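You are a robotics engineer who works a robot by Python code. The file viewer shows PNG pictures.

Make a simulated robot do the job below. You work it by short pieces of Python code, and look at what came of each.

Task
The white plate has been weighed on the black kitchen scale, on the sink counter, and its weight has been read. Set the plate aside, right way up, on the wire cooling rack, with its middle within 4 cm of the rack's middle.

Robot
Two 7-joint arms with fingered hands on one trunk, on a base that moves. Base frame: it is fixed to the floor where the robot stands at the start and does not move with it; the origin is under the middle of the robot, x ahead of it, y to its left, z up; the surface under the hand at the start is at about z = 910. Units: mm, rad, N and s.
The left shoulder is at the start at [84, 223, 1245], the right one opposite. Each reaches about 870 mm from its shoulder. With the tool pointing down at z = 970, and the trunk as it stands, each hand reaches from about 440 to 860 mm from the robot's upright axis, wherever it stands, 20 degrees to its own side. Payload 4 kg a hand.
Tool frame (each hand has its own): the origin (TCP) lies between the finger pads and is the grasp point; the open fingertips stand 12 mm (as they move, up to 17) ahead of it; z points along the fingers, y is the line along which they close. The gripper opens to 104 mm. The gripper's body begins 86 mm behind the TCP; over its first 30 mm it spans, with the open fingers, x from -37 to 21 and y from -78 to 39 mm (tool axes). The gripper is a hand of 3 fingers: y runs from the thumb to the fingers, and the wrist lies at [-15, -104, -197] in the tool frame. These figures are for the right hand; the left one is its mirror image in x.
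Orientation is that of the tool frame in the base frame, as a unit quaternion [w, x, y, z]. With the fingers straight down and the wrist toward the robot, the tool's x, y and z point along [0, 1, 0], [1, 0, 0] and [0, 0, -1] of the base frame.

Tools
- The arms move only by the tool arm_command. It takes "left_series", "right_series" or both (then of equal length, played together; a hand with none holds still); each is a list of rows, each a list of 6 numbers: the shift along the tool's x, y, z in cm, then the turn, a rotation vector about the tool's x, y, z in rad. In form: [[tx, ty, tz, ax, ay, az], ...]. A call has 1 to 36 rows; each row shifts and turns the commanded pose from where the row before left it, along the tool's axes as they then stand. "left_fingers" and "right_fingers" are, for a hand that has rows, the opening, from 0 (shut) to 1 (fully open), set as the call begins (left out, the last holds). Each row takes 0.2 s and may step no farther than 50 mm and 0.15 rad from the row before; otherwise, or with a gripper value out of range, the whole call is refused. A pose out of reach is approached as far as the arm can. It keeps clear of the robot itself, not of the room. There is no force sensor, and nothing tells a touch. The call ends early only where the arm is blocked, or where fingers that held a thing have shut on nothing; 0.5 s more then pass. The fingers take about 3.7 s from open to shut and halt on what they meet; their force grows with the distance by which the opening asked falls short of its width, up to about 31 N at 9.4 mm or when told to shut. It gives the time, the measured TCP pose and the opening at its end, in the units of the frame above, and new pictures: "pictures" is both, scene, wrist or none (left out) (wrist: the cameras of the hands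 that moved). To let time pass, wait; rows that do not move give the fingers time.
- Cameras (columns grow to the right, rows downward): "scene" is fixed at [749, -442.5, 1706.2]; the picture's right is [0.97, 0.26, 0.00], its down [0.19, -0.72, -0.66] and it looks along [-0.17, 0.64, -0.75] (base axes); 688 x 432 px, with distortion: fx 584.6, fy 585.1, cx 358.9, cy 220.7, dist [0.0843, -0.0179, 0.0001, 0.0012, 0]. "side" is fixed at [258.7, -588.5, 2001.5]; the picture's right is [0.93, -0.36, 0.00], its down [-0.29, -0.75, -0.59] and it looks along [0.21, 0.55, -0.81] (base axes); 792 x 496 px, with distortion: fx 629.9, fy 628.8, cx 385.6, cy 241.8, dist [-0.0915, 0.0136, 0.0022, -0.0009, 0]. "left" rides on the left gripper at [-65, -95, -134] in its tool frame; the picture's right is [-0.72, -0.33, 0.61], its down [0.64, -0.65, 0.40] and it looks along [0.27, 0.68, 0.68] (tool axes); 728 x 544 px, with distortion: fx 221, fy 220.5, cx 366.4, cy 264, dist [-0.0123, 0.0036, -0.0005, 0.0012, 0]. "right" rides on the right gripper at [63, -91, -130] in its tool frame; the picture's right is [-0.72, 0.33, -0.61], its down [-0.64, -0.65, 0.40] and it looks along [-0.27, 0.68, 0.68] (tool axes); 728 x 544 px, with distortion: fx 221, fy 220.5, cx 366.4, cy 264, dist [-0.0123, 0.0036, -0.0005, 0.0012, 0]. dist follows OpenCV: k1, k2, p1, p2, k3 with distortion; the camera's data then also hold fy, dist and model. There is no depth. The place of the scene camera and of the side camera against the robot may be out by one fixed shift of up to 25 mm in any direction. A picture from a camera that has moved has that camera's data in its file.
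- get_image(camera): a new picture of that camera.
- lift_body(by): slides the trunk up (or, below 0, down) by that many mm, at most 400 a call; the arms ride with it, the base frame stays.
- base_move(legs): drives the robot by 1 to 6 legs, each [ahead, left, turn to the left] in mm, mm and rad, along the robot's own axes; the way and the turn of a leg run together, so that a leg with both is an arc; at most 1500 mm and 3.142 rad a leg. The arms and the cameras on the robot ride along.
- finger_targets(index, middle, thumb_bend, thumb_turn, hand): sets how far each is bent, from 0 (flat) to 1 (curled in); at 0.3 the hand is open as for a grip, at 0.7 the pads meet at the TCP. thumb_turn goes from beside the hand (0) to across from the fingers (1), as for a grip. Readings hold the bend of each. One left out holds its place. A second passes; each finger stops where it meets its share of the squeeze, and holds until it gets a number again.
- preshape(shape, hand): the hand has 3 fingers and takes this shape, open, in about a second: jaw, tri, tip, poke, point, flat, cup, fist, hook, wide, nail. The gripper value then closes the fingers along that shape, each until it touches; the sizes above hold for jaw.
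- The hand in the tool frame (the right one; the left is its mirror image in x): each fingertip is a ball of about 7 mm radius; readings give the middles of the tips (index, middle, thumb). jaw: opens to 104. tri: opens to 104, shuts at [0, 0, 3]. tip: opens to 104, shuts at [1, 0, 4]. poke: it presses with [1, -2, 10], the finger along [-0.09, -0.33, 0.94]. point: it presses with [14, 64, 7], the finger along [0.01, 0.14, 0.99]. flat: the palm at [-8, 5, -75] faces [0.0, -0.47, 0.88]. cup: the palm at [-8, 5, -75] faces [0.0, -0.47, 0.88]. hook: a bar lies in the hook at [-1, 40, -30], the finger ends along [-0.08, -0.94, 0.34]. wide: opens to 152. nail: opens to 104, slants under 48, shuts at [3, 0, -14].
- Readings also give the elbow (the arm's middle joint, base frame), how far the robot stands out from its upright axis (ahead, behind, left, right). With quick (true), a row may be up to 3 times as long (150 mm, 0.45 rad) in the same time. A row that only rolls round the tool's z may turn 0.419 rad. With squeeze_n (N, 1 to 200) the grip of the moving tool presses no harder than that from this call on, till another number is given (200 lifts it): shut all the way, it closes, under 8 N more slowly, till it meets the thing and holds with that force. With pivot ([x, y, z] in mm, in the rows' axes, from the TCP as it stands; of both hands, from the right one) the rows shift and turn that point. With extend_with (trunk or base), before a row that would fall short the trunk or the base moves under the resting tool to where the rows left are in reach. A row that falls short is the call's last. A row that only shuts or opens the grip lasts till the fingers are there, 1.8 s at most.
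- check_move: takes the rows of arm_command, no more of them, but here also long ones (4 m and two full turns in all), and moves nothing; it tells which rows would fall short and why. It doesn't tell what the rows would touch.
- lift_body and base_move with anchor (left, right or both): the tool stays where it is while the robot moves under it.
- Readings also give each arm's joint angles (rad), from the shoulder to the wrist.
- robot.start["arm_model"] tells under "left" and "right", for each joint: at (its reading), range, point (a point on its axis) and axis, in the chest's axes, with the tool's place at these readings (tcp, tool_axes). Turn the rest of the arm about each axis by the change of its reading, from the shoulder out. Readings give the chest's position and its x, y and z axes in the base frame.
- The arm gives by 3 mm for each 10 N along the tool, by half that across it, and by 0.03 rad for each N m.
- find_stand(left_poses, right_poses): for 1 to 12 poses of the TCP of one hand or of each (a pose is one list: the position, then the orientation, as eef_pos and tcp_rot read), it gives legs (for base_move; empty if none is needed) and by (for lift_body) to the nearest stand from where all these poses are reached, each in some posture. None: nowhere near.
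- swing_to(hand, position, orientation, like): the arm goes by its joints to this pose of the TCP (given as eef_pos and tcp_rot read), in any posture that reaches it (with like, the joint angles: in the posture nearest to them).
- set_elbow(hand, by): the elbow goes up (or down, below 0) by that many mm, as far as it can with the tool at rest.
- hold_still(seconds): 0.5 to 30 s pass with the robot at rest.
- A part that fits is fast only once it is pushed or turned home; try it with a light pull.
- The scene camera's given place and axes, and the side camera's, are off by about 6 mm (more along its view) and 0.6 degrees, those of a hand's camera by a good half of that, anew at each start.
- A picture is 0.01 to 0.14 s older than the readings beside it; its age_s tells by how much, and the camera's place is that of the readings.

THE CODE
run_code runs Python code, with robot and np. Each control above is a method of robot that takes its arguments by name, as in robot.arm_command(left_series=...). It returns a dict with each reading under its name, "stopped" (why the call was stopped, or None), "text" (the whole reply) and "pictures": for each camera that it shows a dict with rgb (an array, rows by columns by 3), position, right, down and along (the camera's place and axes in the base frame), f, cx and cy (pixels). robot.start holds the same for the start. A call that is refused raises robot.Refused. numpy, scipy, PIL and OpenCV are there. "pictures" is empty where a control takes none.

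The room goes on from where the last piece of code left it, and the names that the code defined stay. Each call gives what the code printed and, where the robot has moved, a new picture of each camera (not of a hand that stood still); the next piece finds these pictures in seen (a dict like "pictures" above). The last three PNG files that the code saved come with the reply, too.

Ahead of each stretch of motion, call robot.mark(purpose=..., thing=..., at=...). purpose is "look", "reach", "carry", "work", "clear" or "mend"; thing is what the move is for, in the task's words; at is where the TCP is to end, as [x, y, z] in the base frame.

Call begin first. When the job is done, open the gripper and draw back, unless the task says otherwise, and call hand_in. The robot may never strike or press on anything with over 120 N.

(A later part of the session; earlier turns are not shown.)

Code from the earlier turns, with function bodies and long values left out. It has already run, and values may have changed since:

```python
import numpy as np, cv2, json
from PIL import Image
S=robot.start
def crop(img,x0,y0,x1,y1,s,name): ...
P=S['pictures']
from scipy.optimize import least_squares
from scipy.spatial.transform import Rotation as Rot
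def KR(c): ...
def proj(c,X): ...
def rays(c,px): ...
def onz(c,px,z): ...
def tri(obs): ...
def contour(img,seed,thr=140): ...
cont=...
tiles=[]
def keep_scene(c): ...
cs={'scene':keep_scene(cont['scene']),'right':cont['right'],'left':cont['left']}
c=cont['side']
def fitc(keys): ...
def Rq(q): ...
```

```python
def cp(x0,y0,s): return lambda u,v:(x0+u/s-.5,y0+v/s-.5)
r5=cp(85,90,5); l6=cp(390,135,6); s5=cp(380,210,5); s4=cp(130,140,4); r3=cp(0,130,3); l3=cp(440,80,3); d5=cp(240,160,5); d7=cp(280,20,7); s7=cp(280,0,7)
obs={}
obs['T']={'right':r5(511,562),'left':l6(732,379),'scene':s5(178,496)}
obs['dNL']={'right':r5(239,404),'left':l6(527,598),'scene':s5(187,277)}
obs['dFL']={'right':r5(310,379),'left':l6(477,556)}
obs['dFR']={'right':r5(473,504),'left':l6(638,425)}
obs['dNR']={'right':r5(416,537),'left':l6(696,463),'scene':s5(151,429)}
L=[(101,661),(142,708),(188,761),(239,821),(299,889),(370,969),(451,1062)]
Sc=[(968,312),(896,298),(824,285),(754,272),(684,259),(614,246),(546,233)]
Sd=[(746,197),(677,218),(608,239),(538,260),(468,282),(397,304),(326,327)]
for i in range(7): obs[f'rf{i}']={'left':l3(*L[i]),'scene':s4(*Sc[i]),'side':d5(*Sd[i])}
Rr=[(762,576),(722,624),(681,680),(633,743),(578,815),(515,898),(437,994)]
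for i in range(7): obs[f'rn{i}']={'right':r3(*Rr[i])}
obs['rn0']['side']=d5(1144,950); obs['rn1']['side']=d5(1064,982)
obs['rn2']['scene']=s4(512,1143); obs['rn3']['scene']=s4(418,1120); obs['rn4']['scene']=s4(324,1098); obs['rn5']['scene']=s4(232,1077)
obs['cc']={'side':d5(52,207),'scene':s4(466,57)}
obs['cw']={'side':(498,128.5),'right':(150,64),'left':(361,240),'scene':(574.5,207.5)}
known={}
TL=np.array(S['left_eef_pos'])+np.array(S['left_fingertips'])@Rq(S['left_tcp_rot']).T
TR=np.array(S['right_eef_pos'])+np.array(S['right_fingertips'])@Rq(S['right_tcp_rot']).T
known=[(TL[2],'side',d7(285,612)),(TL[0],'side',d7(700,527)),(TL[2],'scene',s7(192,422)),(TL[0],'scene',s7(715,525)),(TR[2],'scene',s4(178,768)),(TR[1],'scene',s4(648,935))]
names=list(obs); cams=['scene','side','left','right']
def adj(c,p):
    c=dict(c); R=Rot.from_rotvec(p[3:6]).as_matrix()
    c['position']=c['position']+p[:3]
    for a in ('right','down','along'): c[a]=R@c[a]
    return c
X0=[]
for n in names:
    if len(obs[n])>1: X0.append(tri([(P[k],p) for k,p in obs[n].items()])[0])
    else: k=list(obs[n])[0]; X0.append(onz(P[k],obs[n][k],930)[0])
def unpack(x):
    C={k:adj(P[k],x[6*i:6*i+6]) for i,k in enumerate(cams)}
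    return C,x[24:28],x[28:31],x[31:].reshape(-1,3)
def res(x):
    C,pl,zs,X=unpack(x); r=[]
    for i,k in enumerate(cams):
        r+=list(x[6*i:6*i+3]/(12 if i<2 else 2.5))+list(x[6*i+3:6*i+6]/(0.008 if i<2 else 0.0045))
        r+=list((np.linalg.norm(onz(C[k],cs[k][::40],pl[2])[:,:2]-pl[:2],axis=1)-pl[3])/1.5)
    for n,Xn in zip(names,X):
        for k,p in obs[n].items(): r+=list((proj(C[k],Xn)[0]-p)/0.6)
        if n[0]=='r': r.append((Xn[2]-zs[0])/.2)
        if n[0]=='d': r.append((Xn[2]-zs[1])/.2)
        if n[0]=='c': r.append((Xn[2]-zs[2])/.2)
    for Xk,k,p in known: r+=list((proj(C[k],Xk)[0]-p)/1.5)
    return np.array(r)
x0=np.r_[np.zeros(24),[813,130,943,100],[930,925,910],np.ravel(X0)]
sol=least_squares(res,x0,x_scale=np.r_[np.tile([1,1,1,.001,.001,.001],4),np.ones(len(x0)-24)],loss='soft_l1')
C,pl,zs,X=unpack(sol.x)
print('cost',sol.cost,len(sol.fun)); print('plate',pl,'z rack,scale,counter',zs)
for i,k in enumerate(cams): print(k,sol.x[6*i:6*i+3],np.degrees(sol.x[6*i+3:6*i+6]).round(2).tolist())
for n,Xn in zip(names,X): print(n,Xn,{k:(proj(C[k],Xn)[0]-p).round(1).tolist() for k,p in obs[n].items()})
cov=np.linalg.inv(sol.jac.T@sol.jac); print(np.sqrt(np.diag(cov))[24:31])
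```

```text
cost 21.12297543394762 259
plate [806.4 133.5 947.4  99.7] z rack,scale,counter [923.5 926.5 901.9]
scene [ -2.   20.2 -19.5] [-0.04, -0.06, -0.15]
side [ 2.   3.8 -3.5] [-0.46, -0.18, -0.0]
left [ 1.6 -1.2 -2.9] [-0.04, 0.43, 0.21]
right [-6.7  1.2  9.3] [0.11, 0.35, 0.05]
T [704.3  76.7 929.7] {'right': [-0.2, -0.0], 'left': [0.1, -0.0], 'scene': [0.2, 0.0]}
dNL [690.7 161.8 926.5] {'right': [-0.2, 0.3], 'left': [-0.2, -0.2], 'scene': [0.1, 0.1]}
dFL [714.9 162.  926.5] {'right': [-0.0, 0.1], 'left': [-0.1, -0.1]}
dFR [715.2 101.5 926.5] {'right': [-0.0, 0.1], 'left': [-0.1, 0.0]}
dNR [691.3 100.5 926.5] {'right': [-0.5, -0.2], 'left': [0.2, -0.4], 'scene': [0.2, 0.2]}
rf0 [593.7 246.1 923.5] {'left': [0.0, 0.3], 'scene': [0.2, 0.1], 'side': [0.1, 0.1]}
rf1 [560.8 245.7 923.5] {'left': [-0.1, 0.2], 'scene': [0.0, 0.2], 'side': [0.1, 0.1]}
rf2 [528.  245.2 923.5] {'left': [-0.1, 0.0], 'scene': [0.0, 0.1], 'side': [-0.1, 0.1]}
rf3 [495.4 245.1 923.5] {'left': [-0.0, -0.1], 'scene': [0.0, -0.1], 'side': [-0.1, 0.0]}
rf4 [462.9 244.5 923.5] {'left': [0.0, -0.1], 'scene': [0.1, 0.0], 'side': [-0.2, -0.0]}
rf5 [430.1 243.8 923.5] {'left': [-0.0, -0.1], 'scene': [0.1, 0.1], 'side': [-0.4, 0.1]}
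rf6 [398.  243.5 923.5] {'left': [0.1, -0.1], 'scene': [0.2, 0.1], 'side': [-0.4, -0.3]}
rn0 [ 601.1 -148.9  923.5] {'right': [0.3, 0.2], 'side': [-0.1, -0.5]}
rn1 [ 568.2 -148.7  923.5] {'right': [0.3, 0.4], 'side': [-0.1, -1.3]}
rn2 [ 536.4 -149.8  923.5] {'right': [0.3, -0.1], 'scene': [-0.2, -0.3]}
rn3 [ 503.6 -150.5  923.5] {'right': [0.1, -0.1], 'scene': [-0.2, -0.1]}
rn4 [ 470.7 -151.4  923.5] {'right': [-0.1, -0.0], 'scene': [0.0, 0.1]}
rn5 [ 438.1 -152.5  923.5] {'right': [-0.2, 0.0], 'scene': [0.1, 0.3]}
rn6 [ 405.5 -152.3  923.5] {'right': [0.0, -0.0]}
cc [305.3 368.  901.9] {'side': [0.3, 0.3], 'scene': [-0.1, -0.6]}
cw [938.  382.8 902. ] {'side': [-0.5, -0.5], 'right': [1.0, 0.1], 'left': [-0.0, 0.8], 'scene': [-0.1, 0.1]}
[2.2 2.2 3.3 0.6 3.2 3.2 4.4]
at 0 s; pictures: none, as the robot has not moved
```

```python
RL=Rq(S['left_tcp_rot']); pL=np.array(S['left_eef_pos']); RR=Rq(S['right_tcp_rot']); pR=np.array(S['right_eef_pos'])
def onplane(c,px,p0,n):
    d=rays(c,px); t=((p0-c['position'])@n)/(d@n); return c['position']+d*t[:,None]
for n,a,b,x in [('iMCP',(590,150),(615,325),-5),('iPIP',(655,358),(660,447),-5),('iDIP',(697,463),(688,502),-5),('itip',(715,525),(700,527),-5.5),('tCMC',(285,25),(378,315),-5),('tMCP',(252,225),(338,460),-3),('tIP',(213,350),(305,557),0),('ttip',(192,422),(285,612),0)]:
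    Xa=onplane(C['scene'],s7(*a),pL+RL[:,0]*x,RL[:,0])[0]; Xb=onplane(C['side'],d7(*b),pL+RL[:,0]*x,RL[:,0])[0]
    print(n,(Xa-pL)@RL,(Xb-pL)@RL,(tri([(C['scene'],s7(*a)),(C['side'],d7(*b))])[0]-pL)@RL)
for n,a,x in [('mMCP',(503,697),-26),('mPIP',(635,860),-22),('mDIP',(657,930),-18),('tIP',(175,745),-8)]:
    print(n,(onplane(C['scene'],s4(*a),pR+RR[:,0]*x,RR[:,0])[0]-pR)@RR)
# averaged pictures, for less grain
avg={}
for k in cams:
    ims=[robot.get_image(camera=k)['pictures'][k]['rgb'].astype(float) for _ in range(6)]
    avg[k]=np.mean(ims,0)
def rect(c,img,ce,z,half=120,s=2.5):
    g=np.arange(-half,half,1/s); U,V=np.meshgrid(g,g)
    W=np.c_[ce[0]-V.ravel(),ce[1]-U.ravel(),np.full(U.size,z)]
    p=proj(c,W).reshape(len(g),len(g),2).astype(np.float32)
    return cv2.remap(img.astype(np.float32),p[...,0],p[...,1],cv2.INTER_CUBIC)
t=[]
for k in cams:
    r=rect(C[k],avg[k],pl[:2],pl[2]).mean(2); m=np.median(r[200:400,200:400]); t.append(np.clip((r-m)*7+128,0,255).astype(np.uint8))
Image.fromarray(np.vstack([np.hstack(t[:2]),np.hstack(t[2:])])).save('c1.png')
crop(avg['right'].astype(np.uint8),300,200,480,410,5,'c2.png')
crop(avg['left'].astype(np.uint8),250,200,430,410,5,'c3.png')
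```

```text
iMCP [ -5.   30.6 -76.8] [ -5.   34.5 -73. ] [-12.2  32.1 -80.1]
iPIP [ -5.   44.8 -33.6] [ -5.   46.7 -28.6] [ -9.6  45.2 -34.7]
iDIP [ -5.   54.3 -10.7] [-5.  54.7 -7. ] [ -6.8  54.2 -10.4]
itip [-5.5 58.8  3.1] [-5.5 58.   2.5] [-4.1 58.5  3.9]
tCMC [ -5.  -31.  -93.5] [ -5.  -29.4 -94. ] [ -7.1 -30.1 -95.2]
tMCP [ -3.  -40.9 -48.5] [ -3.  -42.5 -48.8] [ -0.5 -41.8 -46.9]
tIP [  0.  -52.3 -16.3] [ -0.  -53.  -16.3] [  1.1 -52.7 -15.5]
ttip [  0.  -58.2   2. ] [ -0.  -59.9   1.1] [  3.  -59.2   3.9]
mMCP [ -26.    46.8 -109.8]
mPIP [-22.   65.4 -51.6]
mDIP [-18.   65.6 -14.7]
tIP [ -8.  -48.8 -25.4]
at 0 s; pictures: c1.png, c2.png, c3.png
```

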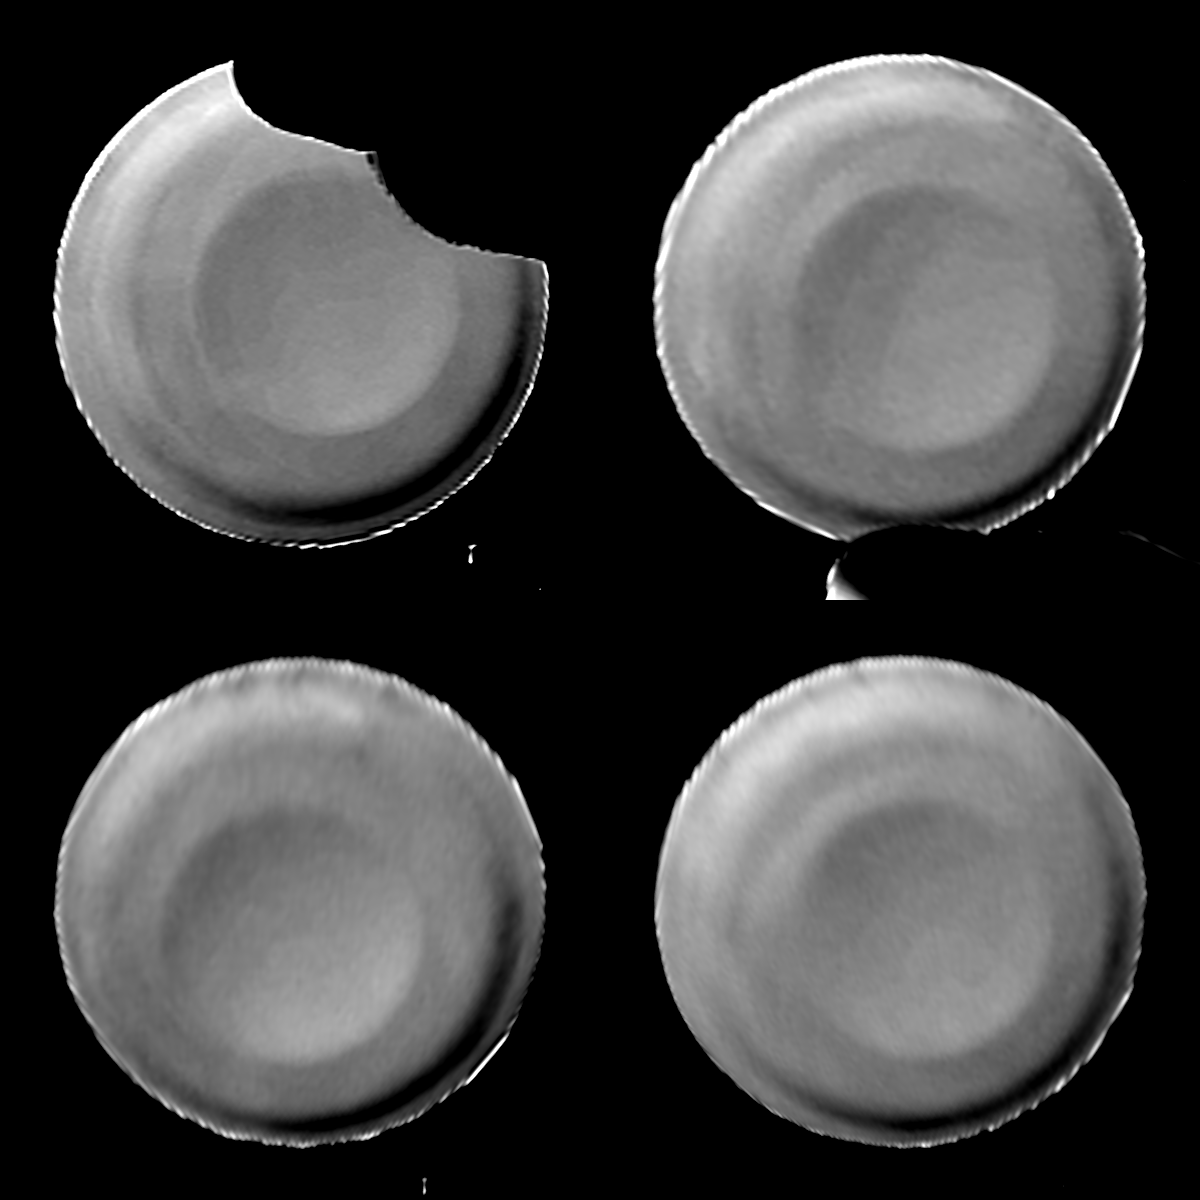

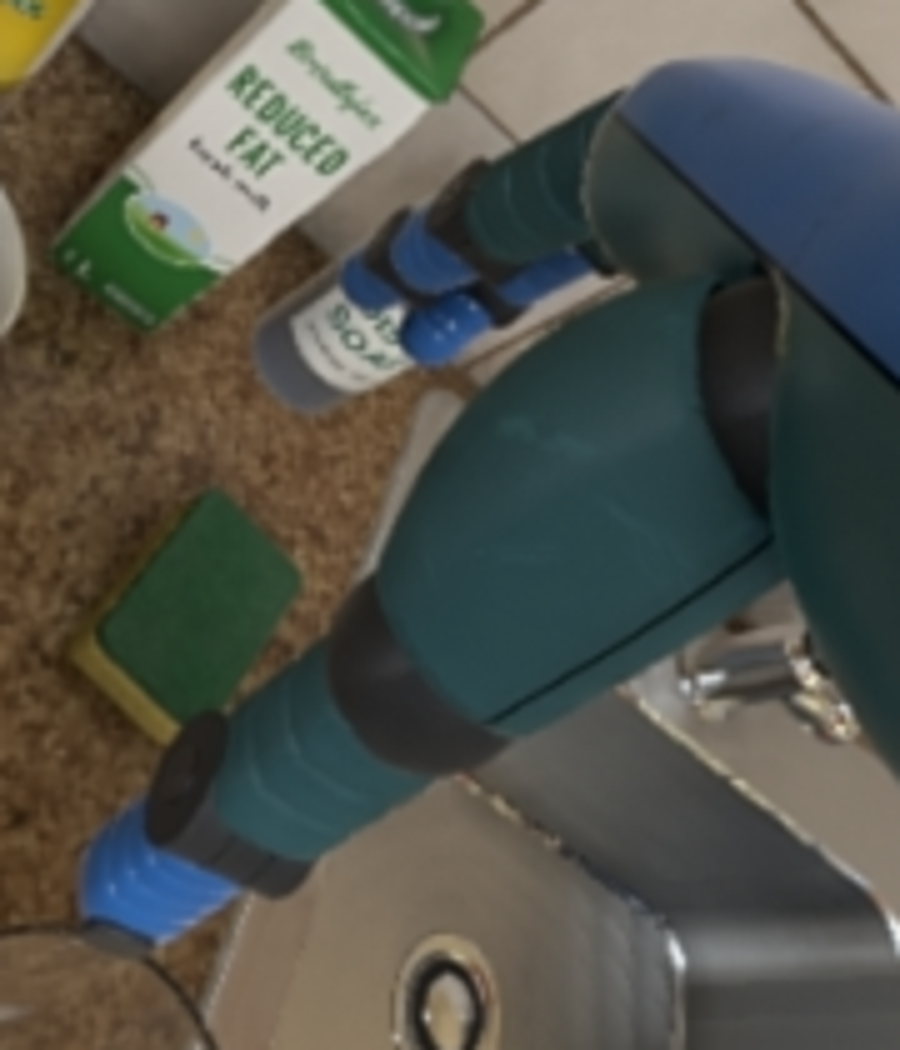

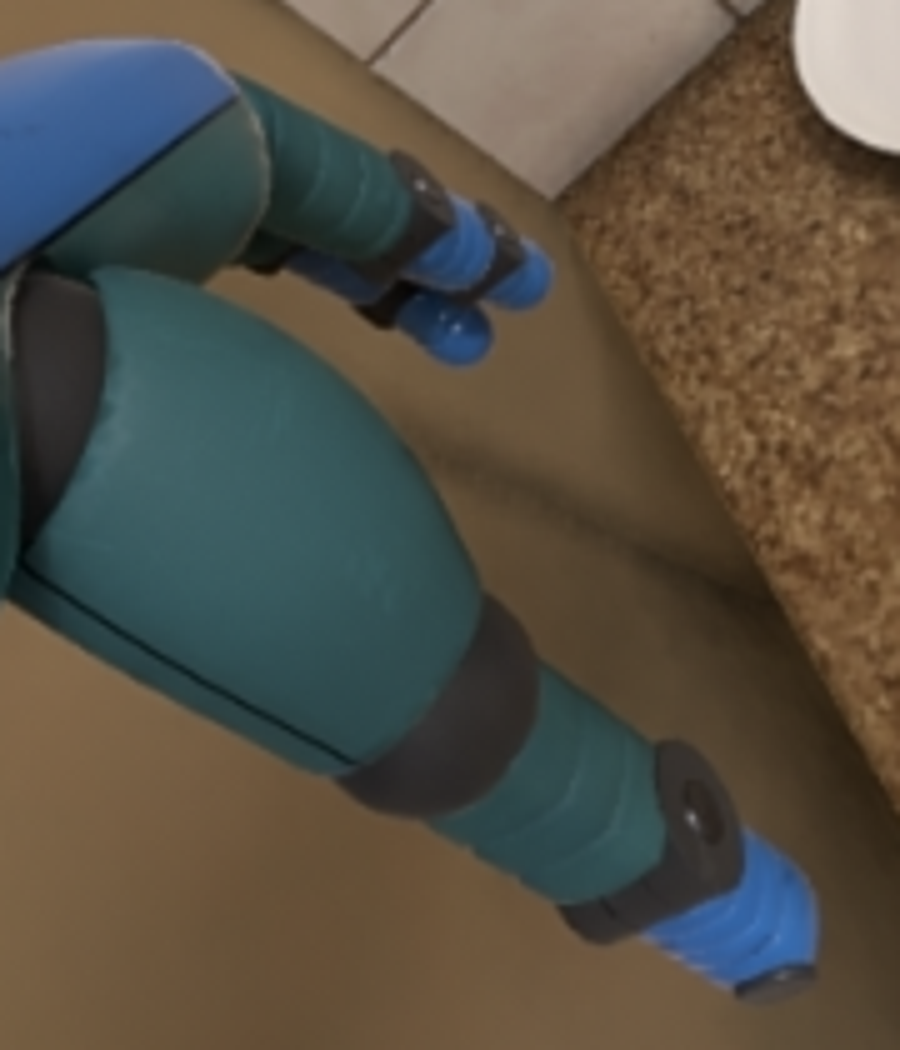

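```python
def grid(im,ce,half,s,step=20):
    im=np.ascontiguousarray(np.clip(im,0,255).astype(np.uint8))
    for x in range(int(np.ceil((ce[0]-half)/step))*step,int(ce[0]+half),step):
        v=int((ce[0]-x+half)*s); cv2.line(im,(0,v),(12,v),(0,255,255),1); cv2.putText(im,str(x),(14,v+4),0,.4,(0,255,255))
        for y in range(int(np.ceil((ce[1]-half)/step))*step,int(ce[1]+half),step):
            u=int((ce[1]-y+half)*s); cv2.circle(im,(u,v),1,(0,255,255),-1)
    for y in range(int(np.ceil((ce[1]-half)/step))*step,int(ce[1]+half),step):
        u=int((ce[1]-y+half)*s); cv2.putText(im,str(y),(u-10,12),0,.4,(0,255,255))
    return im
t=[grid(255*(np.clip(rect(C[k],avg[k],(790,133),zs[1],150,2.2),0,255)/255)**.6,(790,133),150,2.2) for k in cams]
Image.fromarray(np.vstack([np.hstack(t[:2]),np.hstack(t[2:])])).save('c1.png')
g=lambda a:(255*(a/255)**.65).astype(np.uint8)
crop(g(avg['side']),130,290,370,496,5,'c2.png')
crop(g(avg['scene']),0,220,200,432,5,'c3.png')
```

```text
at 0 s; pictures: c1.png, c2.png, c3.png
```

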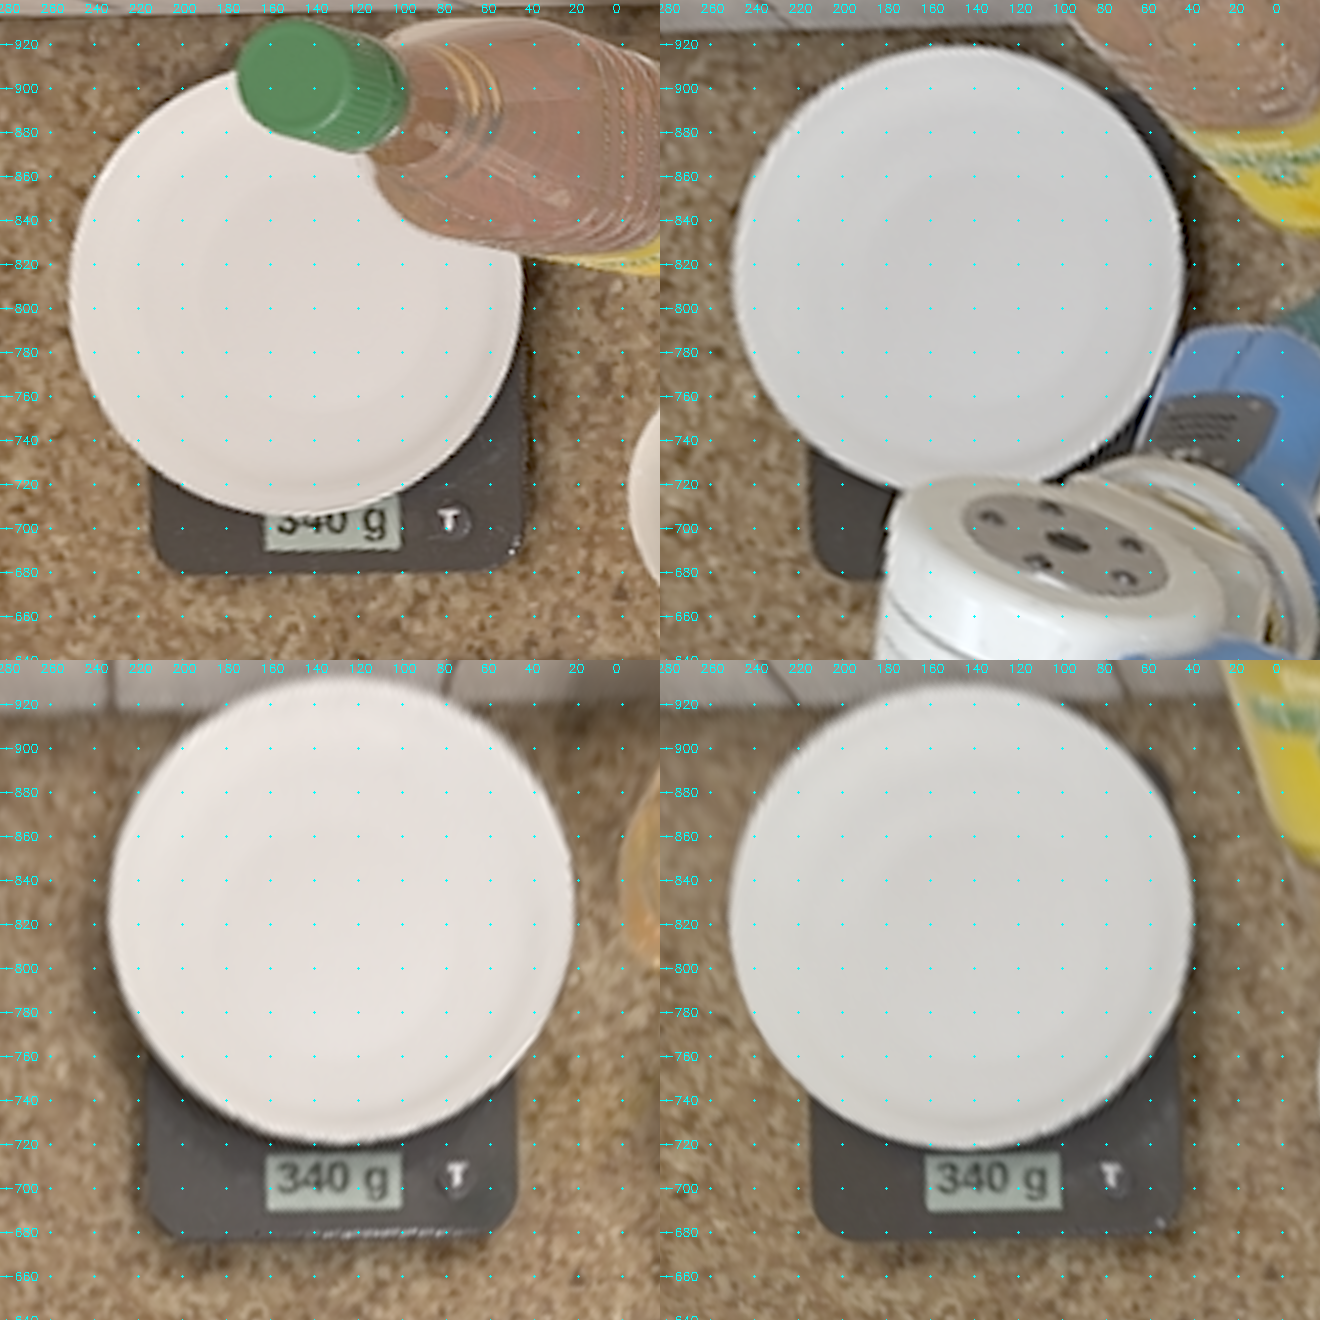

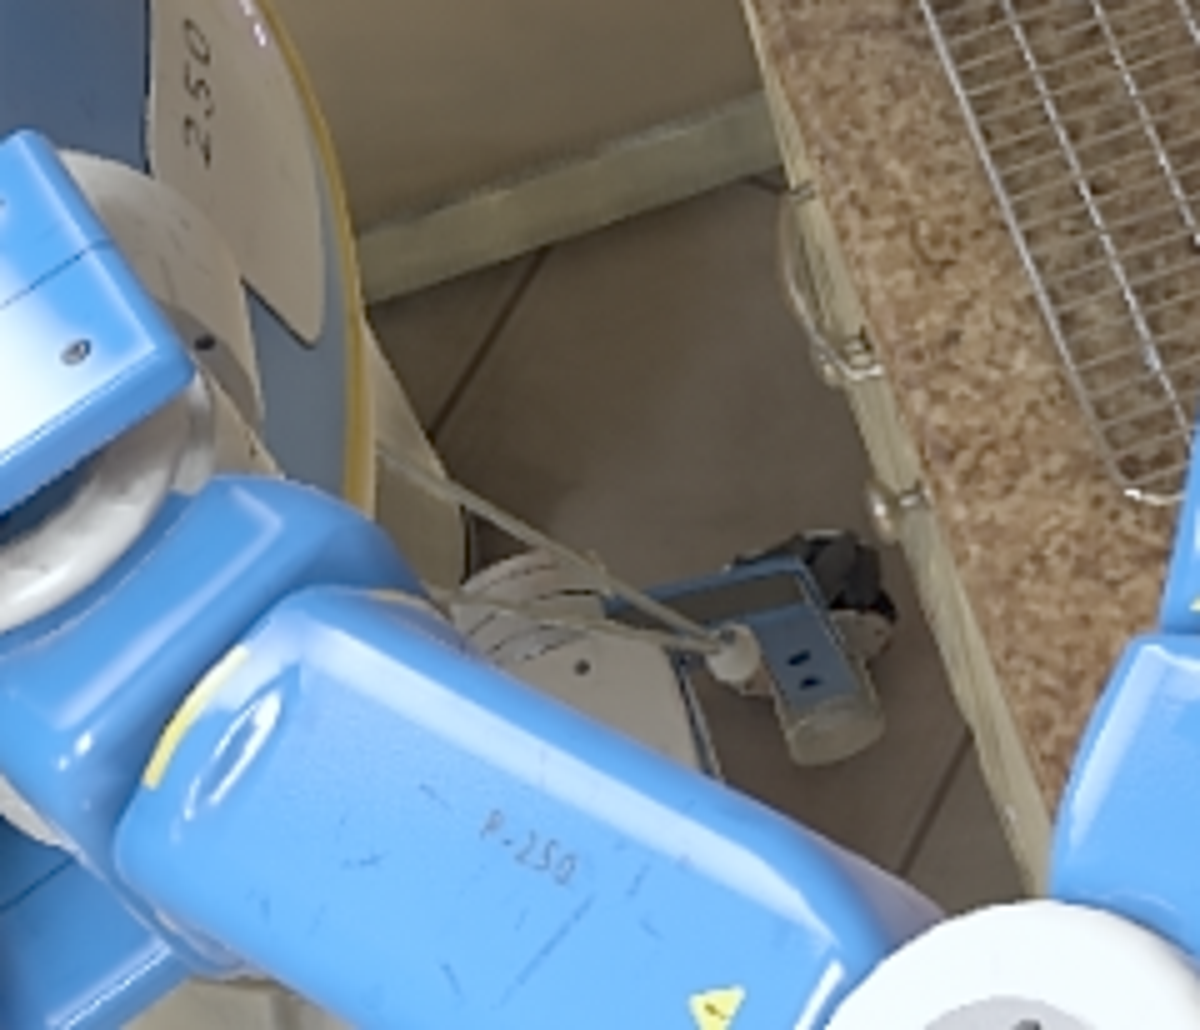

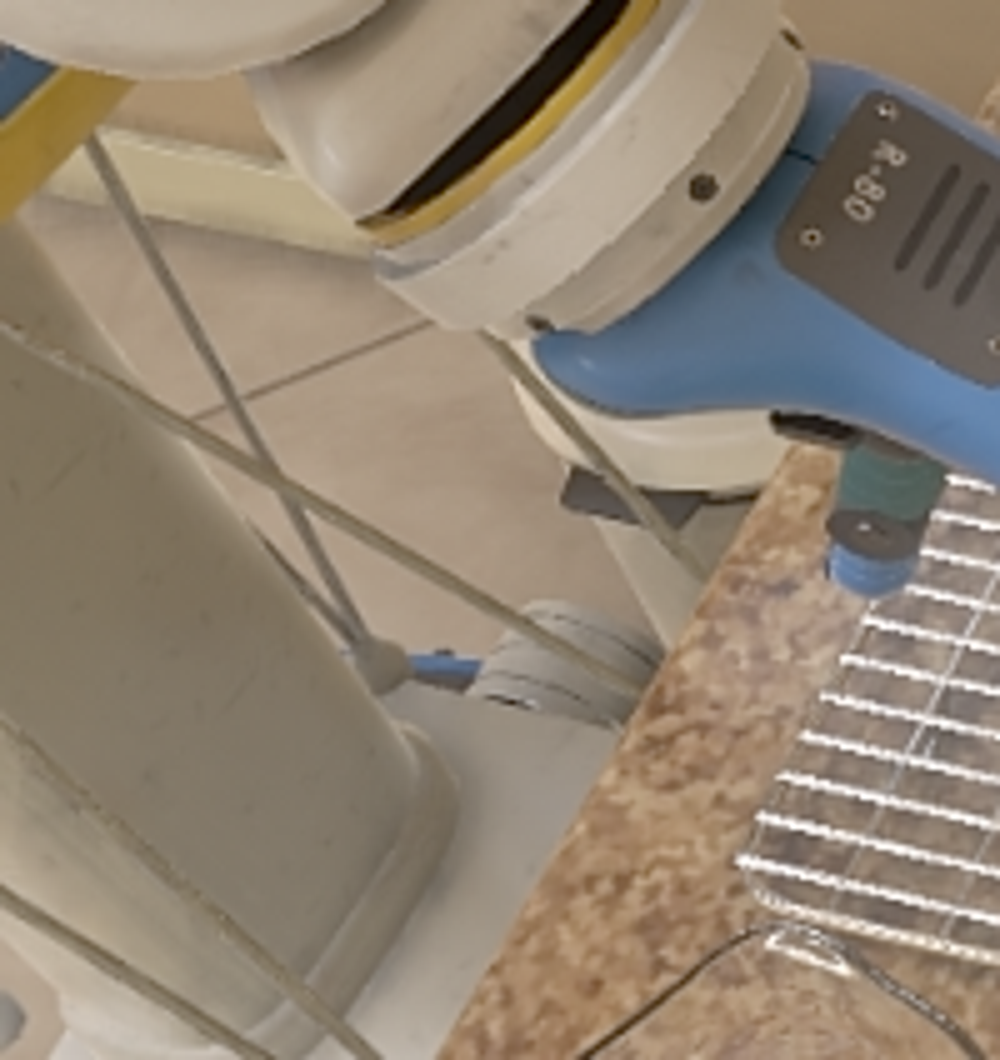

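```python
print('wheel',onz(C['side'],(309,412),60),'wall',onz(C['side'],[(205,350),(285,323)],0))
print('bottle cap',tri([(C['scene'],(552,301)),(C['side'],(590,184)),(C['right'],(345,119))]))
print('bowl',tri([(C['scene'],(403,398)),(C['side'],(513,292)),(C['right'],(272,248)),(C['left'],(605,98))]))
AM=S['arm_model']
def fk(h,q,ch=None,full=False):
    m=AM[h]; R=np.eye(3); t=np.zeros(3); pts=[]
    for i in range(7):
        a=np.array(m['axis'][i]); a/=np.linalg.norm(a); p=np.array(m['point'][i])
        pts.append(R@p+t)
        Ri=Rot.from_rotvec(a*(q[i]-m['at'][i])).as_matrix()
        t=R@(p-Ri@p)+t; R=R@Ri
    ch=np.array(S['chest position']) if ch is None else ch
    Rt=R@np.array(m['tool_axes']).T; pt=R@np.array(m['tcp'])+t+ch
    return (pt,Rt,np.array(pts)+ch) if full else (pt,Rt)
def ik(h,p,R,q0,w=.5,ch=None):
    rg=np.array(AM[h]['range'])
    def r(q):
        pt,Rt=fk(h,q,ch); return np.r_[pt-p,200*Rot.from_matrix(Rt@R.T).as_rotvec(),w*(q-q0)]
    s=least_squares(r,np.clip(q0,rg[:,0]+.03,rg[:,1]-.03),bounds=(rg[:,0]+.02,rg[:,1]-.02),max_nfev=60); return s.x,np.linalg.norm(s.fun[:6])
def Rgrip(psi,al,gam=0):
    psi,al,gam=np.radians([psi,al,gam]); u=np.array([np.cos(psi),-np.sin(psi),0]); up=np.array([0,0,1.])
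    z=u*np.cos(al)-up*np.sin(al); y=-u*np.sin(al)-up*np.cos(al)
    return np.c_[np.cross(y,z),y,z]@Rot.from_rotvec([0,-gam,0]).as_matrix()
def quat(R): q=Rot.from_matrix(R).as_quat(); return [float(q[3]),*map(float,q[:3])]
np.set_printoptions(precision=2,suppress=True)
q0=np.array(S['left_joint angles'])
for psi,al,gam in [(0,40,0),(30,40,0),(60,30,0),(65,30,10),(70,30,15),(75,30,15),(75,20,15)]:
    R=Rgrip(psi,al,gam); p=np.r_[pl[:2]+92*np.array([-np.cos(np.radians(psi)),np.sin(np.radians(psi))]),943]
    print(psi,al,gam,p,R[:,2],robot.find_stand(left_poses=[list(map(float,p))+quat(R)])['text'][:150])
    for qs in (q0+[0,0,0,0,0,0,-3],q0+[0,0,0,0,0,0,2.2],np.r_[q0[:4],-2,1.2,0]):
        q,e=ik('left',p,R,qs); print('   ',q,round(e,1),fk('left',q,full=True)[2][3])
```

```text
wheel [[304.6 180.5  60. ]] wall [[ 30.1 548.    0. ]
 [323.1 552.8   0. ]]
bottle cap (array([ 851.6,  -44.7, 1183.2]), [array([1.1, 0.1]), array([-0.9, -0.1]), array([0.5, 0.4])])
bowl (array([714.2, -89.7, 973.2]), [array([-2.6,  0.8]), array([-1.6, -0.2]), array([2. , 0.3]), array([-4.7,  1.1])])
0 40 0 [714.37 133.5  943.  ] [ 0.77  0.   -0.64] legs: [[0.0, -75.0, 0.0]]
by: -100.0
    [ 0.97  0.44 -0.66  1.21  0.77 -1.59 -2.5 ] 0.0 [ 365.55  294.65 1103.7 ]
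    [ 0.98 -0.37  0.68  1.21 -0.61 -1.66  2.98] 0.0 [ 319.98   84.48 1073.44]
    [ 1.    0.47 -0.72  1.21 -2.31  1.56  0.67] 0.0 [ 368.5   300.94 1112.88]
30 40 0 [726.7 179.5 943. ] [ 0.66 -0.38 -0.64] legs: []
by: -100.0
    [ 1.33  0.82 -1.46  1.21  1.57 -1.07 -2.98] 5.5 [ 376.22  366.18 1232.24]
    [ 0.86  0.4  -0.3   1.16  0.66 -1.65  2.98] 0.0 [ 347.51  301.09 1076.35]
    [ 1.01  0.66 -0.81  1.17 -2.02  1.42  0.03] 0.0 [ 360.05  353.89 1139.44]
60 30 0 [760.37 213.18 943.  ] [ 0.43 -0.75 -0.5 ] legs: []
by: -100.0
    [ 1.68  0.85 -2.28  1.41  1.57 -0.24 -2.98] 82.9 [ 376.6  354.6 1318.6]
    [ 0.99  0.52 -0.35  0.75  1.04 -1.43  2.19] 0.0 [ 366.94  322.38 1124.39]
    [ 1.02  0.58 -0.53  0.76 -1.94  1.37 -0.92] 0.0 [ 367.67  333.78 1136.19]
65 30 10 [767.49 216.88 943.  ] [ 0.52 -0.7  -0.49] legs: []
by: -100.0
    [ 1.67  0.83 -2.26  1.37  1.57 -0.26 -2.98] 65.9 [ 378.94  351.55 1314.  ]
    [ 0.93  0.54 -0.38  0.88  0.99 -1.35  2.3 ] 0.0 [ 355.87  333.93 1110.86]
    [ 0.96  0.61 -0.53  0.89 -2.01  1.29 -0.8 ] 0.0 [ 357.01  346.01 1124.01]
70 30 15 [774.91 219.96 943.  ] [ 0.53 -0.7  -0.48] legs: []
by: -100.0
    [ 1.69  0.8  -2.33  1.34  1.57 -0.2  -2.98] 63.2 [ 382.54  342.84 1315.53]
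    [ 0.93  0.54 -0.38  0.87  0.98 -1.31  2.27] 0.0 [ 356.43  333.27 1111.41]
    [ 0.96  0.59 -0.52  0.87 -2.04  1.26 -0.84] 0.0 [ 357.4   343.55 1122.43]
75 30 15 [782.56 222.37 943.  ] [ 0.47 -0.74 -0.48] legs: None
by: None
    [ 1.73  0.75 -2.46  1.32  1.57 -0.07 -2.98] 74.2 [ 387.66  326.97 1321.6 ]
    [ 1.    0.51 -0.36  0.71  1.01 -1.31  2.09] 0.0 [ 369.51  319.36 1127.73]
    [ 1.02  0.55 -0.46  0.71 -2.04  1.28 -1.03] 0.0 [ 369.9   325.67 1133.98]
75 20 15 [782.56 222.37 943.  ] [ 0.48 -0.81 -0.33] legs: None
by: None
    [ 1.46  0.71 -2.15  0.69 -0.13  0.78 -1.45] 0.0 [ 391.6   332.66 1240.17]
    [ 0.96  0.51 -0.25  0.68  1.11 -1.27  1.99] 0.0 [ 362.16  324.17 1115.65]
    [ 0.97  0.54 -0.35  0.68 -1.93  1.23 -1.14] 0.0 [ 362.21  330.85 1121.14]
at 0 s; pictures: scene, side
```

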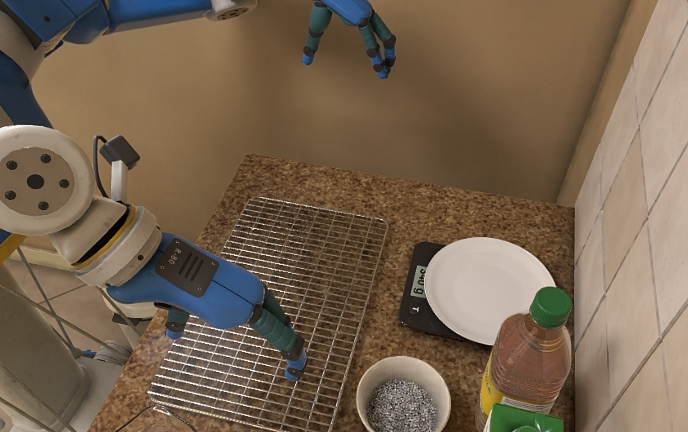

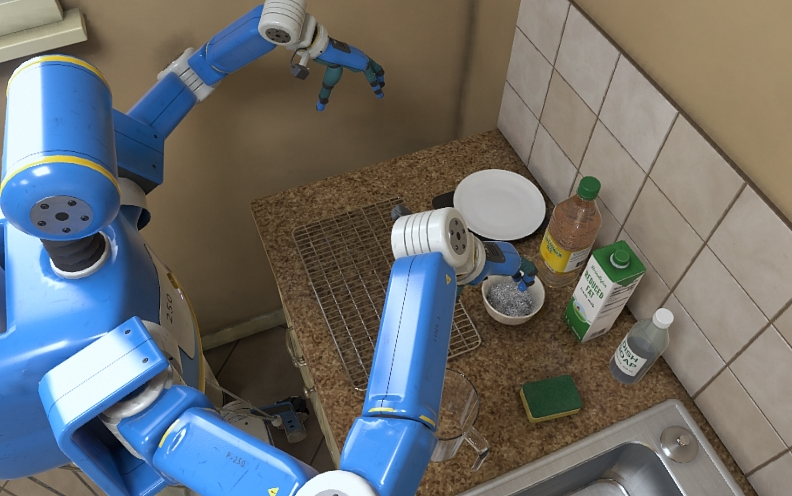

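```python
def vline(c,p1,p2):
    d=rays(c,[p1,p2]); n=np.cross(d[0],d[1]); n/=np.linalg.norm(n); return n,n@c['position']
Ls=[vline(C['scene'],(557,199),(629,3)),vline(C['side'],(458,135),(475,3)),vline(C['left'],(0,134),(210,224))]
for z in (900,1100):
    A=np.array([l[0][:2] for l in Ls]); b=np.array([l[1]-l[0][2]*z for l in Ls]); print('corner',z,np.linalg.lstsq(A,b,rcond=None)[:2])
print(onz(C['scene'],[(10,259),(70,272)],0))
from scipy.spatial.transform import Slerp
def rows_from(poses):
    out=[]
    for (p0,R0),(p1,R1) in zip(poses[:-1],poses[1:]):
        out.append([*map(float,R0.T@(p1-p0)/10),*map(float,Rot.from_matrix(R0.T@R1).as_rotvec())])
    return out
def line(p0,R0,p1,R1,n):
    s=Slerp([0,1],Rot.from_matrix([R0,R1])); return [(p0+(p1-p0)*t,s(t).as_matrix()) for t in np.linspace(0,1,n+1)]
for psi,al,gam in [(65,30,10),(75,30,15),(80,30,10),(90,35,10),(90,25,15)]:
    R=Rgrip(psi,al,gam); p=np.r_[pl[:2]+88*np.array([-np.cos(np.radians(psi)),np.sin(np.radians(psi))]),943]
    q,e=ik('left',p,R,q0+[0,0,0,0,0,0,1.5])
    ps=[(pL,RL)]+[fk('left',q0+(q-q0)*t) for t in np.linspace(0,1,21)[1:]]
    r=robot.check_move(left_series=rows_from(ps)); print(psi,al,gam,q,round(e,1),r['text'])
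print(r.keys())
```

```text
corner 900 (array([928.34, 538.38]), array([120.4]))
corner 1100 (array([931.08, 550.56]), array([44.98]))
[[-789.89  531.43    0.  ]
 [-556.78  532.22    0.  ]]
65 30 10 [ 0.93  0.5  -0.31  0.87  0.92 -1.38  2.28] 0.0 every row is in reach
left fingertips at the last pose, as now bent (base frame): [[762.0, 241.0, 893.0], [749.0, 232.0, 891.0], [781.0, 186.0, 995.0]]
75 30 15 [ 1.    0.49 -0.3   0.7   0.95 -1.32  2.08] 0.0 every row is in reach
left fingertips at the last pose, as now bent (base frame): [[781.0, 248.0, 894.0], [767.0, 240.0, 890.0], [791.0, 189.0, 995.0]]
80 30 10 [ 1.25  0.42 -0.34  0.18  1.06 -1.27  1.7 ] 6.9 every row is in reach
left fingertips at the last pose, as now bent (base frame): [[787.0, 248.0, 895.0], [772.0, 242.0, 892.0], [790.0, 189.0, 996.0]]
90 35 10 [ 1.27  0.41 -0.37  0.18  1.   -1.25  1.58] 28.2 every row is in reach
left fingertips at the last pose, as now bent (base frame): [[795.0, 252.0, 901.0], [779.0, 249.0, 897.0], [784.0, 183.0, 995.0]]
90 25 15 [ 1.23  0.45 -0.4   0.18  1.23 -1.21  1.57] 23.3 every row is in reach
left fingertips at the last pose, as now bent (base frame): [[798.0, 244.0, 896.0], [782.0, 239.0, 892.0], [788.0, 191.0, 1000.0]]
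dict_keys(['stopped', 'text', 'every row is in reach', 'left fingertips at the last pose, as now bent (base frame)', 'pictures'])
at 0 s; pictures: scene, side
```

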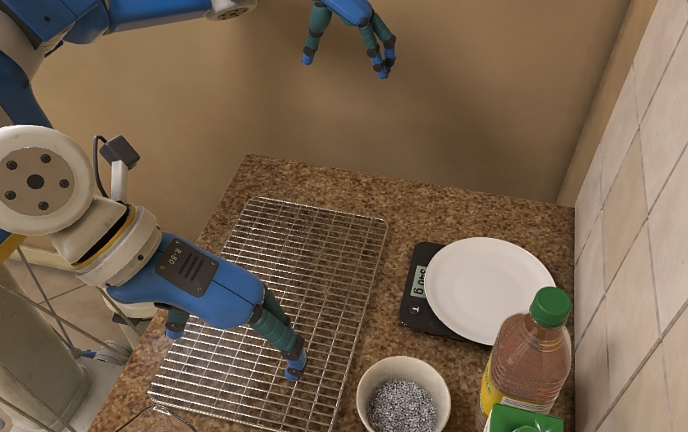

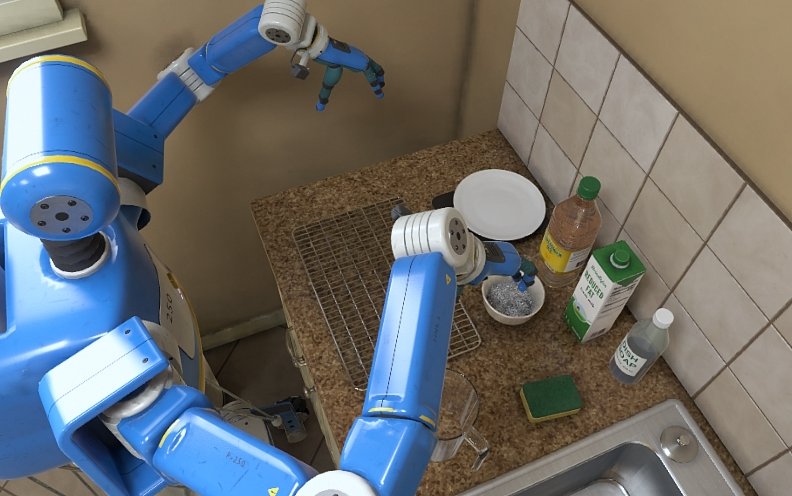

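```python
WL=np.array([15,-104,-197.])
def prof(n,ramp=3):
    v=np.minimum(np.minimum(np.arange(1,n+1),np.arange(n,0,-1)),ramp+1).astype(float); return np.r_[0,np.cumsum(v)/v.sum()]
def path_w(p0,R0,p1,R1,n,piv=WL,ramp=3):
    s=Slerp([0,1],Rot.from_matrix([R0,R1])); w0=p0+R0@piv; w1=p1+R1@piv; out=[]
    for t in prof(n,ramp):
        R=s(min(t,1)).as_matrix(); out.append((w0+(w1-w0)*t-R@piv,R))
    return out
Rg=Rgrip(75,32,12); pg=np.r_[pl[:2]+92*np.array([-np.cos(np.radians(75)),np.sin(np.radians(75))]),942]
ppre=pg-Rg[:,2]*58+np.array([0,0,4])
print(pg,ppre,Rg)
ps=path_w(pL,RL,ppre,Rg,19); rows=rows_from(ps)
q=q0.copy()
for (p,R),rw in zip(ps[1:],rows):
    q,e=ik('left',p,R,q); print(p,q,round(e,1),fk('left',q,full=True)[2][3],round(np.linalg.norm(rw[:3]),1),round(np.linalg.norm(rw[3:]),3))
print(robot.check_move(left_series=rows_from(ps+[(pg,Rg)]))['text']); print(ik('left',pg,Rg,q))
```

```text
[782.56 222.37 942.  ] [758.46 265.72 976.06] [[-0.9  -0.14  0.42]
 [-0.42  0.51 -0.75]
 [-0.11 -0.85 -0.52]]
[ 535.55  301.31 1183.07] [ 0.73  1.12 -0.07  2.04  1.11 -1.8   0.69] 0.0 [ 253.89  487.12 1175.14] 0.5 0.033
[ 540.87  301.41 1175.05] [ 0.72  1.1  -0.08  2.02  1.09 -1.8   0.73] 0.0 [ 255.75  484.66 1170.57] 1.0 0.066
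[ 548.93  301.25 1163.18] [ 0.72  1.08 -0.1   1.99  1.06 -1.81  0.81] 0.0 [ 258.76  480.58 1163.68] 1.4 0.099
[ 559.89  300.47 1147.65] [ 0.71  1.04 -0.12  1.95  1.03 -1.81  0.9 ] 0.0 [ 263.15  474.45 1154.52] 1.9 0.132
[ 571.17  299.11 1132.49] [ 0.71  1.   -0.13  1.9   1.   -1.81  1.  ] 0.0 [ 267.89  467.54 1145.5 ] 1.9 0.132
[ 582.83  297.22 1117.73] [ 0.71  0.97 -0.15  1.84  0.98 -1.81  1.09] 0.0 [ 272.94  459.87 1136.75] 1.9 0.132
[ 594.95  294.88 1103.38] [ 0.71  0.93 -0.16  1.79  0.95 -1.81  1.18] 0.0 [ 278.29  451.47 1128.4 ] 1.9 0.132
[ 607.58  292.17 1089.45] [ 0.72  0.89 -0.16  1.73  0.93 -1.81  1.27] 0.0 [ 283.92  442.36 1120.63] 1.9 0.132
[ 620.77  289.18 1075.95] [ 0.72  0.84 -0.16  1.66  0.91 -1.8   1.36] 0.0 [ 289.85  432.6  1113.57] 1.9 0.132
[ 634.57  286.01 1062.88] [ 0.73  0.8  -0.16  1.6   0.89 -1.79  1.44] 0.0 [ 296.09  422.23 1107.42] 1.9 0.132
[ 649.    282.73 1050.22] [ 0.74  0.76 -0.16  1.52  0.87 -1.78  1.53] 0.0 [ 302.69  411.32 1102.37] 1.9 0.132
[ 664.09  279.46 1037.95] [ 0.76  0.72 -0.15  1.44  0.86 -1.76  1.61] 0.0 [ 309.68  399.95 1098.63] 2.0 0.132
[ 679.83  276.29 1026.05] [ 0.78  0.68 -0.14  1.36  0.84 -1.74  1.69] 0.0 [ 317.15  388.19 1096.45] 2.0 0.132
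[ 696.23  273.31 1014.48] [ 0.8   0.64 -0.13  1.26  0.83 -1.71  1.77] 0.0 [ 325.18  376.12 1096.11] 2.0 0.132
[ 713.27  270.63 1003.22] [ 0.83  0.6  -0.12  1.16  0.81 -1.68  1.84] 0.0 [ 333.89  363.79 1098.01] 2.1 0.132
[730.92 268.31 992.2 ] [ 0.87  0.56 -0.1   1.04  0.8  -1.63  1.91] 0.0 [ 343.46  351.2  1102.72] 2.1 0.132
[744.54 266.87 984.09] [ 0.91  0.54 -0.09  0.95  0.8  -1.59  1.96] 0.0 [ 351.37  341.5  1108.62] 1.6 0.099
[753.79 266.07 978.73] [ 0.93  0.52 -0.08  0.87  0.8  -1.56  1.98] 0.0 [ 357.11  334.83 1114.06] 1.1 0.066
[758.46 265.72 976.06] [ 0.95  0.51 -0.07  0.83  0.79 -1.55  2.  ] 0.0 [ 360.15  331.41 1117.34] 0.5 0.033
every row is in reach
left fingertips at the last pose, as now bent (base frame): [[780.0, 253.0, 894.0], [765.0, 246.0, 891.0], [790.0, 191.0, 993.0]]
(array([ 1.05,  0.42, -0.11,  0.59,  0.76, -1.39,  1.96]), np.float64(0.0018349451460103789))
at 0 s; pictures: scene, side
```

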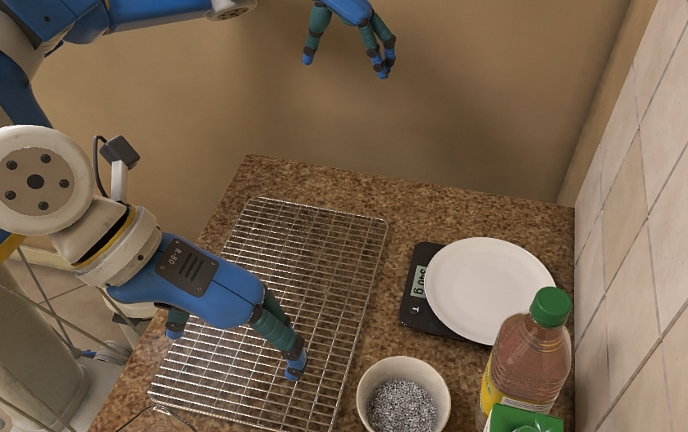

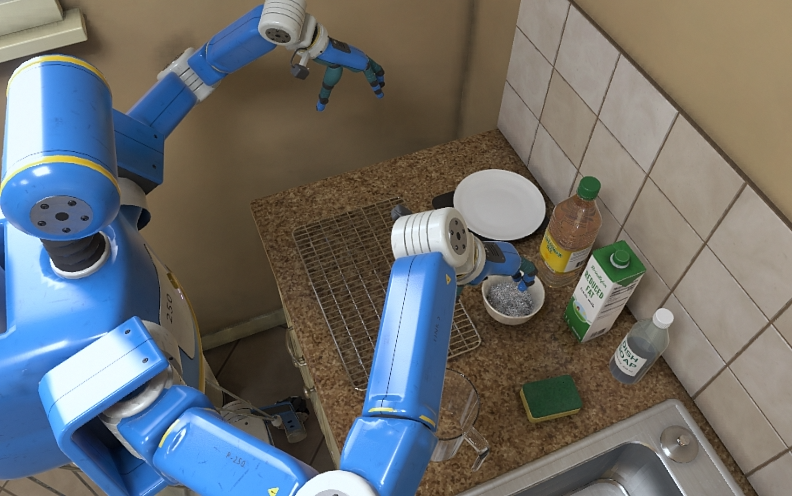

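```python
robot.mark(purpose='reach',thing='white plate',at=[float(v) for v in pg])
r1=robot.arm_command(left_series=rows,left_fingers=0.23,pictures='both')
cmd=(ppre.copy(),Rg.copy())
print(r1['text'])
```

```text
time: 5.1
left_eef_pos: [755.7, 266.6, 977.1]
left_tcp_rot: [0.154, -0.162, 0.857, -0.465]
left_finger_gap: 24.3
left_shape: jaw
left_bend: [0.61, 0.61, 0.61, 1.0]
left_fingertips: [[-6.4, 19.6, 4.5], [10.8, 19.1, 4.2], [0.5, -19.8, 2.4]]
left_joint angles: [0.937, 0.545, -0.126, 0.876, 0.848, -1.546, 2.028]
left_elbow: [354.1, 341.2, 1115.2]
right_eef_pos: [567.1, -189.7, 1211.3]
right_tcp_rot: [0.0, 0.708, 0.706, -0.001]
right_finger_gap: 103.5
right_shape: jaw
right_bend: [0.3, 0.3, 0.3, 0.97]
right_fingertips: [[6.3, 58.1, 3.4], [-10.7, 58.8, 4.1], [0.5, -58.6, 1.9]]
right_joint angles: [1.703, 1.36, -1.279, 1.997, 1.412, -1.323, 1.07]
right_elbow: [271.4, -462.5, 1371.3]
left joints allow a turn about the tool's z of: [1.571, -0.349]
trunk travel left (down, up): [-655.0, 285.0]
robot x, y, heading: [3.0, 1.0, 0.0]
stands out: [786.0, 306.0, 415.0, 533.0]
chest position: [4.5, -0.5, 1239.2]
chest axes: [[1.0, 0.0, -0.0029], [0.0, 1.0, 0.0], [0.0029, 0.0, 1.0]]
at 5 s; pictures: scene, left, side
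```

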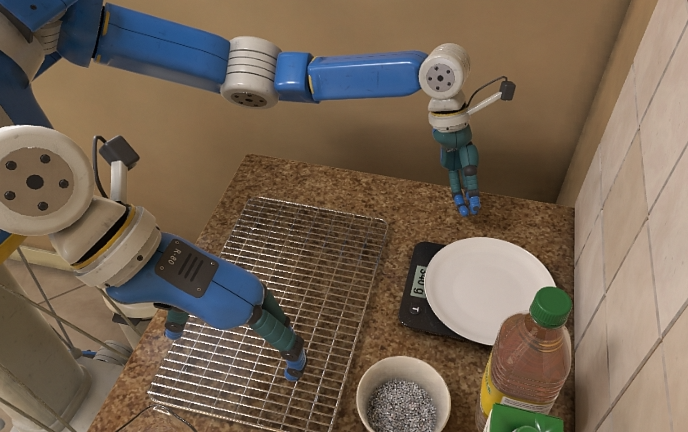

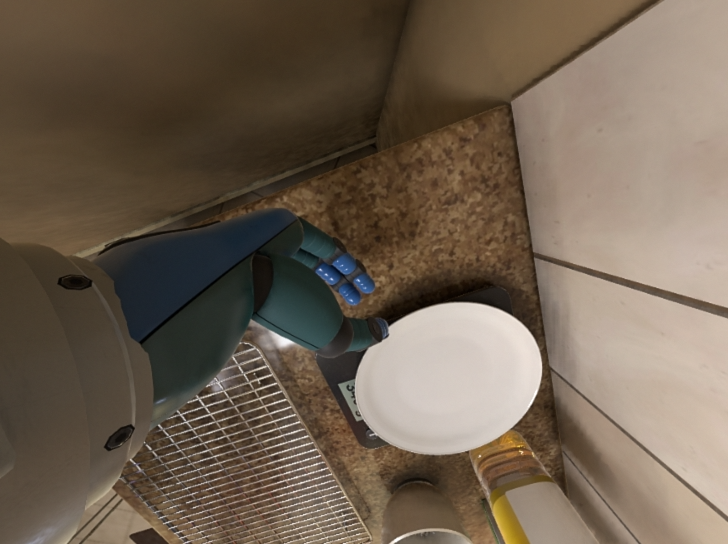

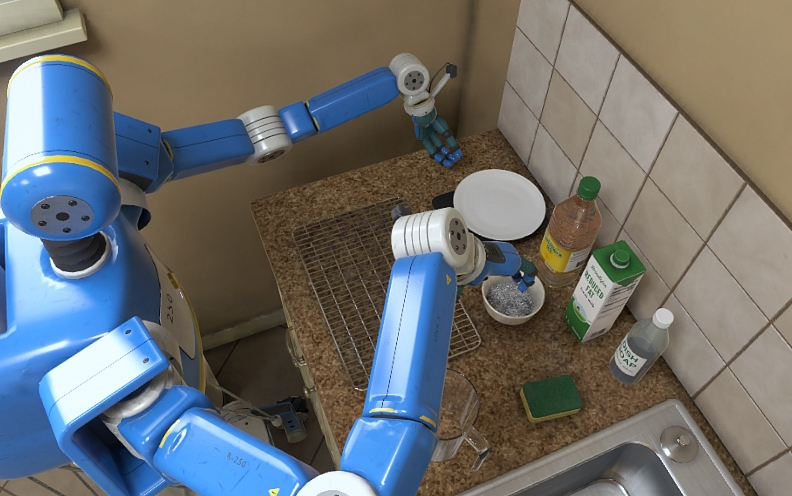

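```python
def snap(k,n=4):
    ps_=[robot.get_image(camera=k)['pictures'][k] for _ in range(n)]
    c=dict(ps_[-1]); c['rgb']=np.mean([p['rgb'].astype(float) for p in ps_],0).round().astype(np.uint8); return c
P1={k:snap(k) for k in cams}
print({a:b for a,b in P1['left'].items() if a!='rgb'})
R1=Rq(r1['left_tcp_rot']); p1=np.array(r1['left_eef_pos'])
print((P1['left']['position']-p1)@R1,(P['left']['position']-pL)@RL, Rot.from_matrix(Rg.T@R1).as_rotvec()*57.3)
crop(g(P1['left']['rgb']),280,200,560,470,4,'c1.png')
crop(g(P1['right']['rgb']),0,0,280,230,5,'c2.png')
a=cv2.resize(g(P1['scene']['rgb'])[130:250,420:510],None,fx=7,fy=7,interpolation=cv2.INTER_CUBIC)
b=cv2.resize(g(P1['side']['rgb'])[80:200,395:485],None,fx=7,fy=7,interpolation=cv2.INTER_CUBIC)
Image.fromarray(np.hstack([a,b])).save('c3.png')
```

```text
{'position': array([ 772.8,  345.8, 1133. ]), 'right': array([ 0.95, -0.32,  0.04]), 'down': array([-0.32, -0.91,  0.27]), 'along': array([-0.05, -0.27, -0.96]), 'f': 221.0, 'cx': 366.4, 'cy': 264.0, 'fy': 220.5, 'dist': array([-0.01,  0.  , -0.  ,  0.  ,  0.  ]), 'model': 'radial', 'age_s': 0.092}
[ -66.36  -93.43 -133.18] [ -63.88  -95.28 -133.25] [-0.13  0.05  0.24]
at 5 s; pictures: c1.png, c2.png, c3.png
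```

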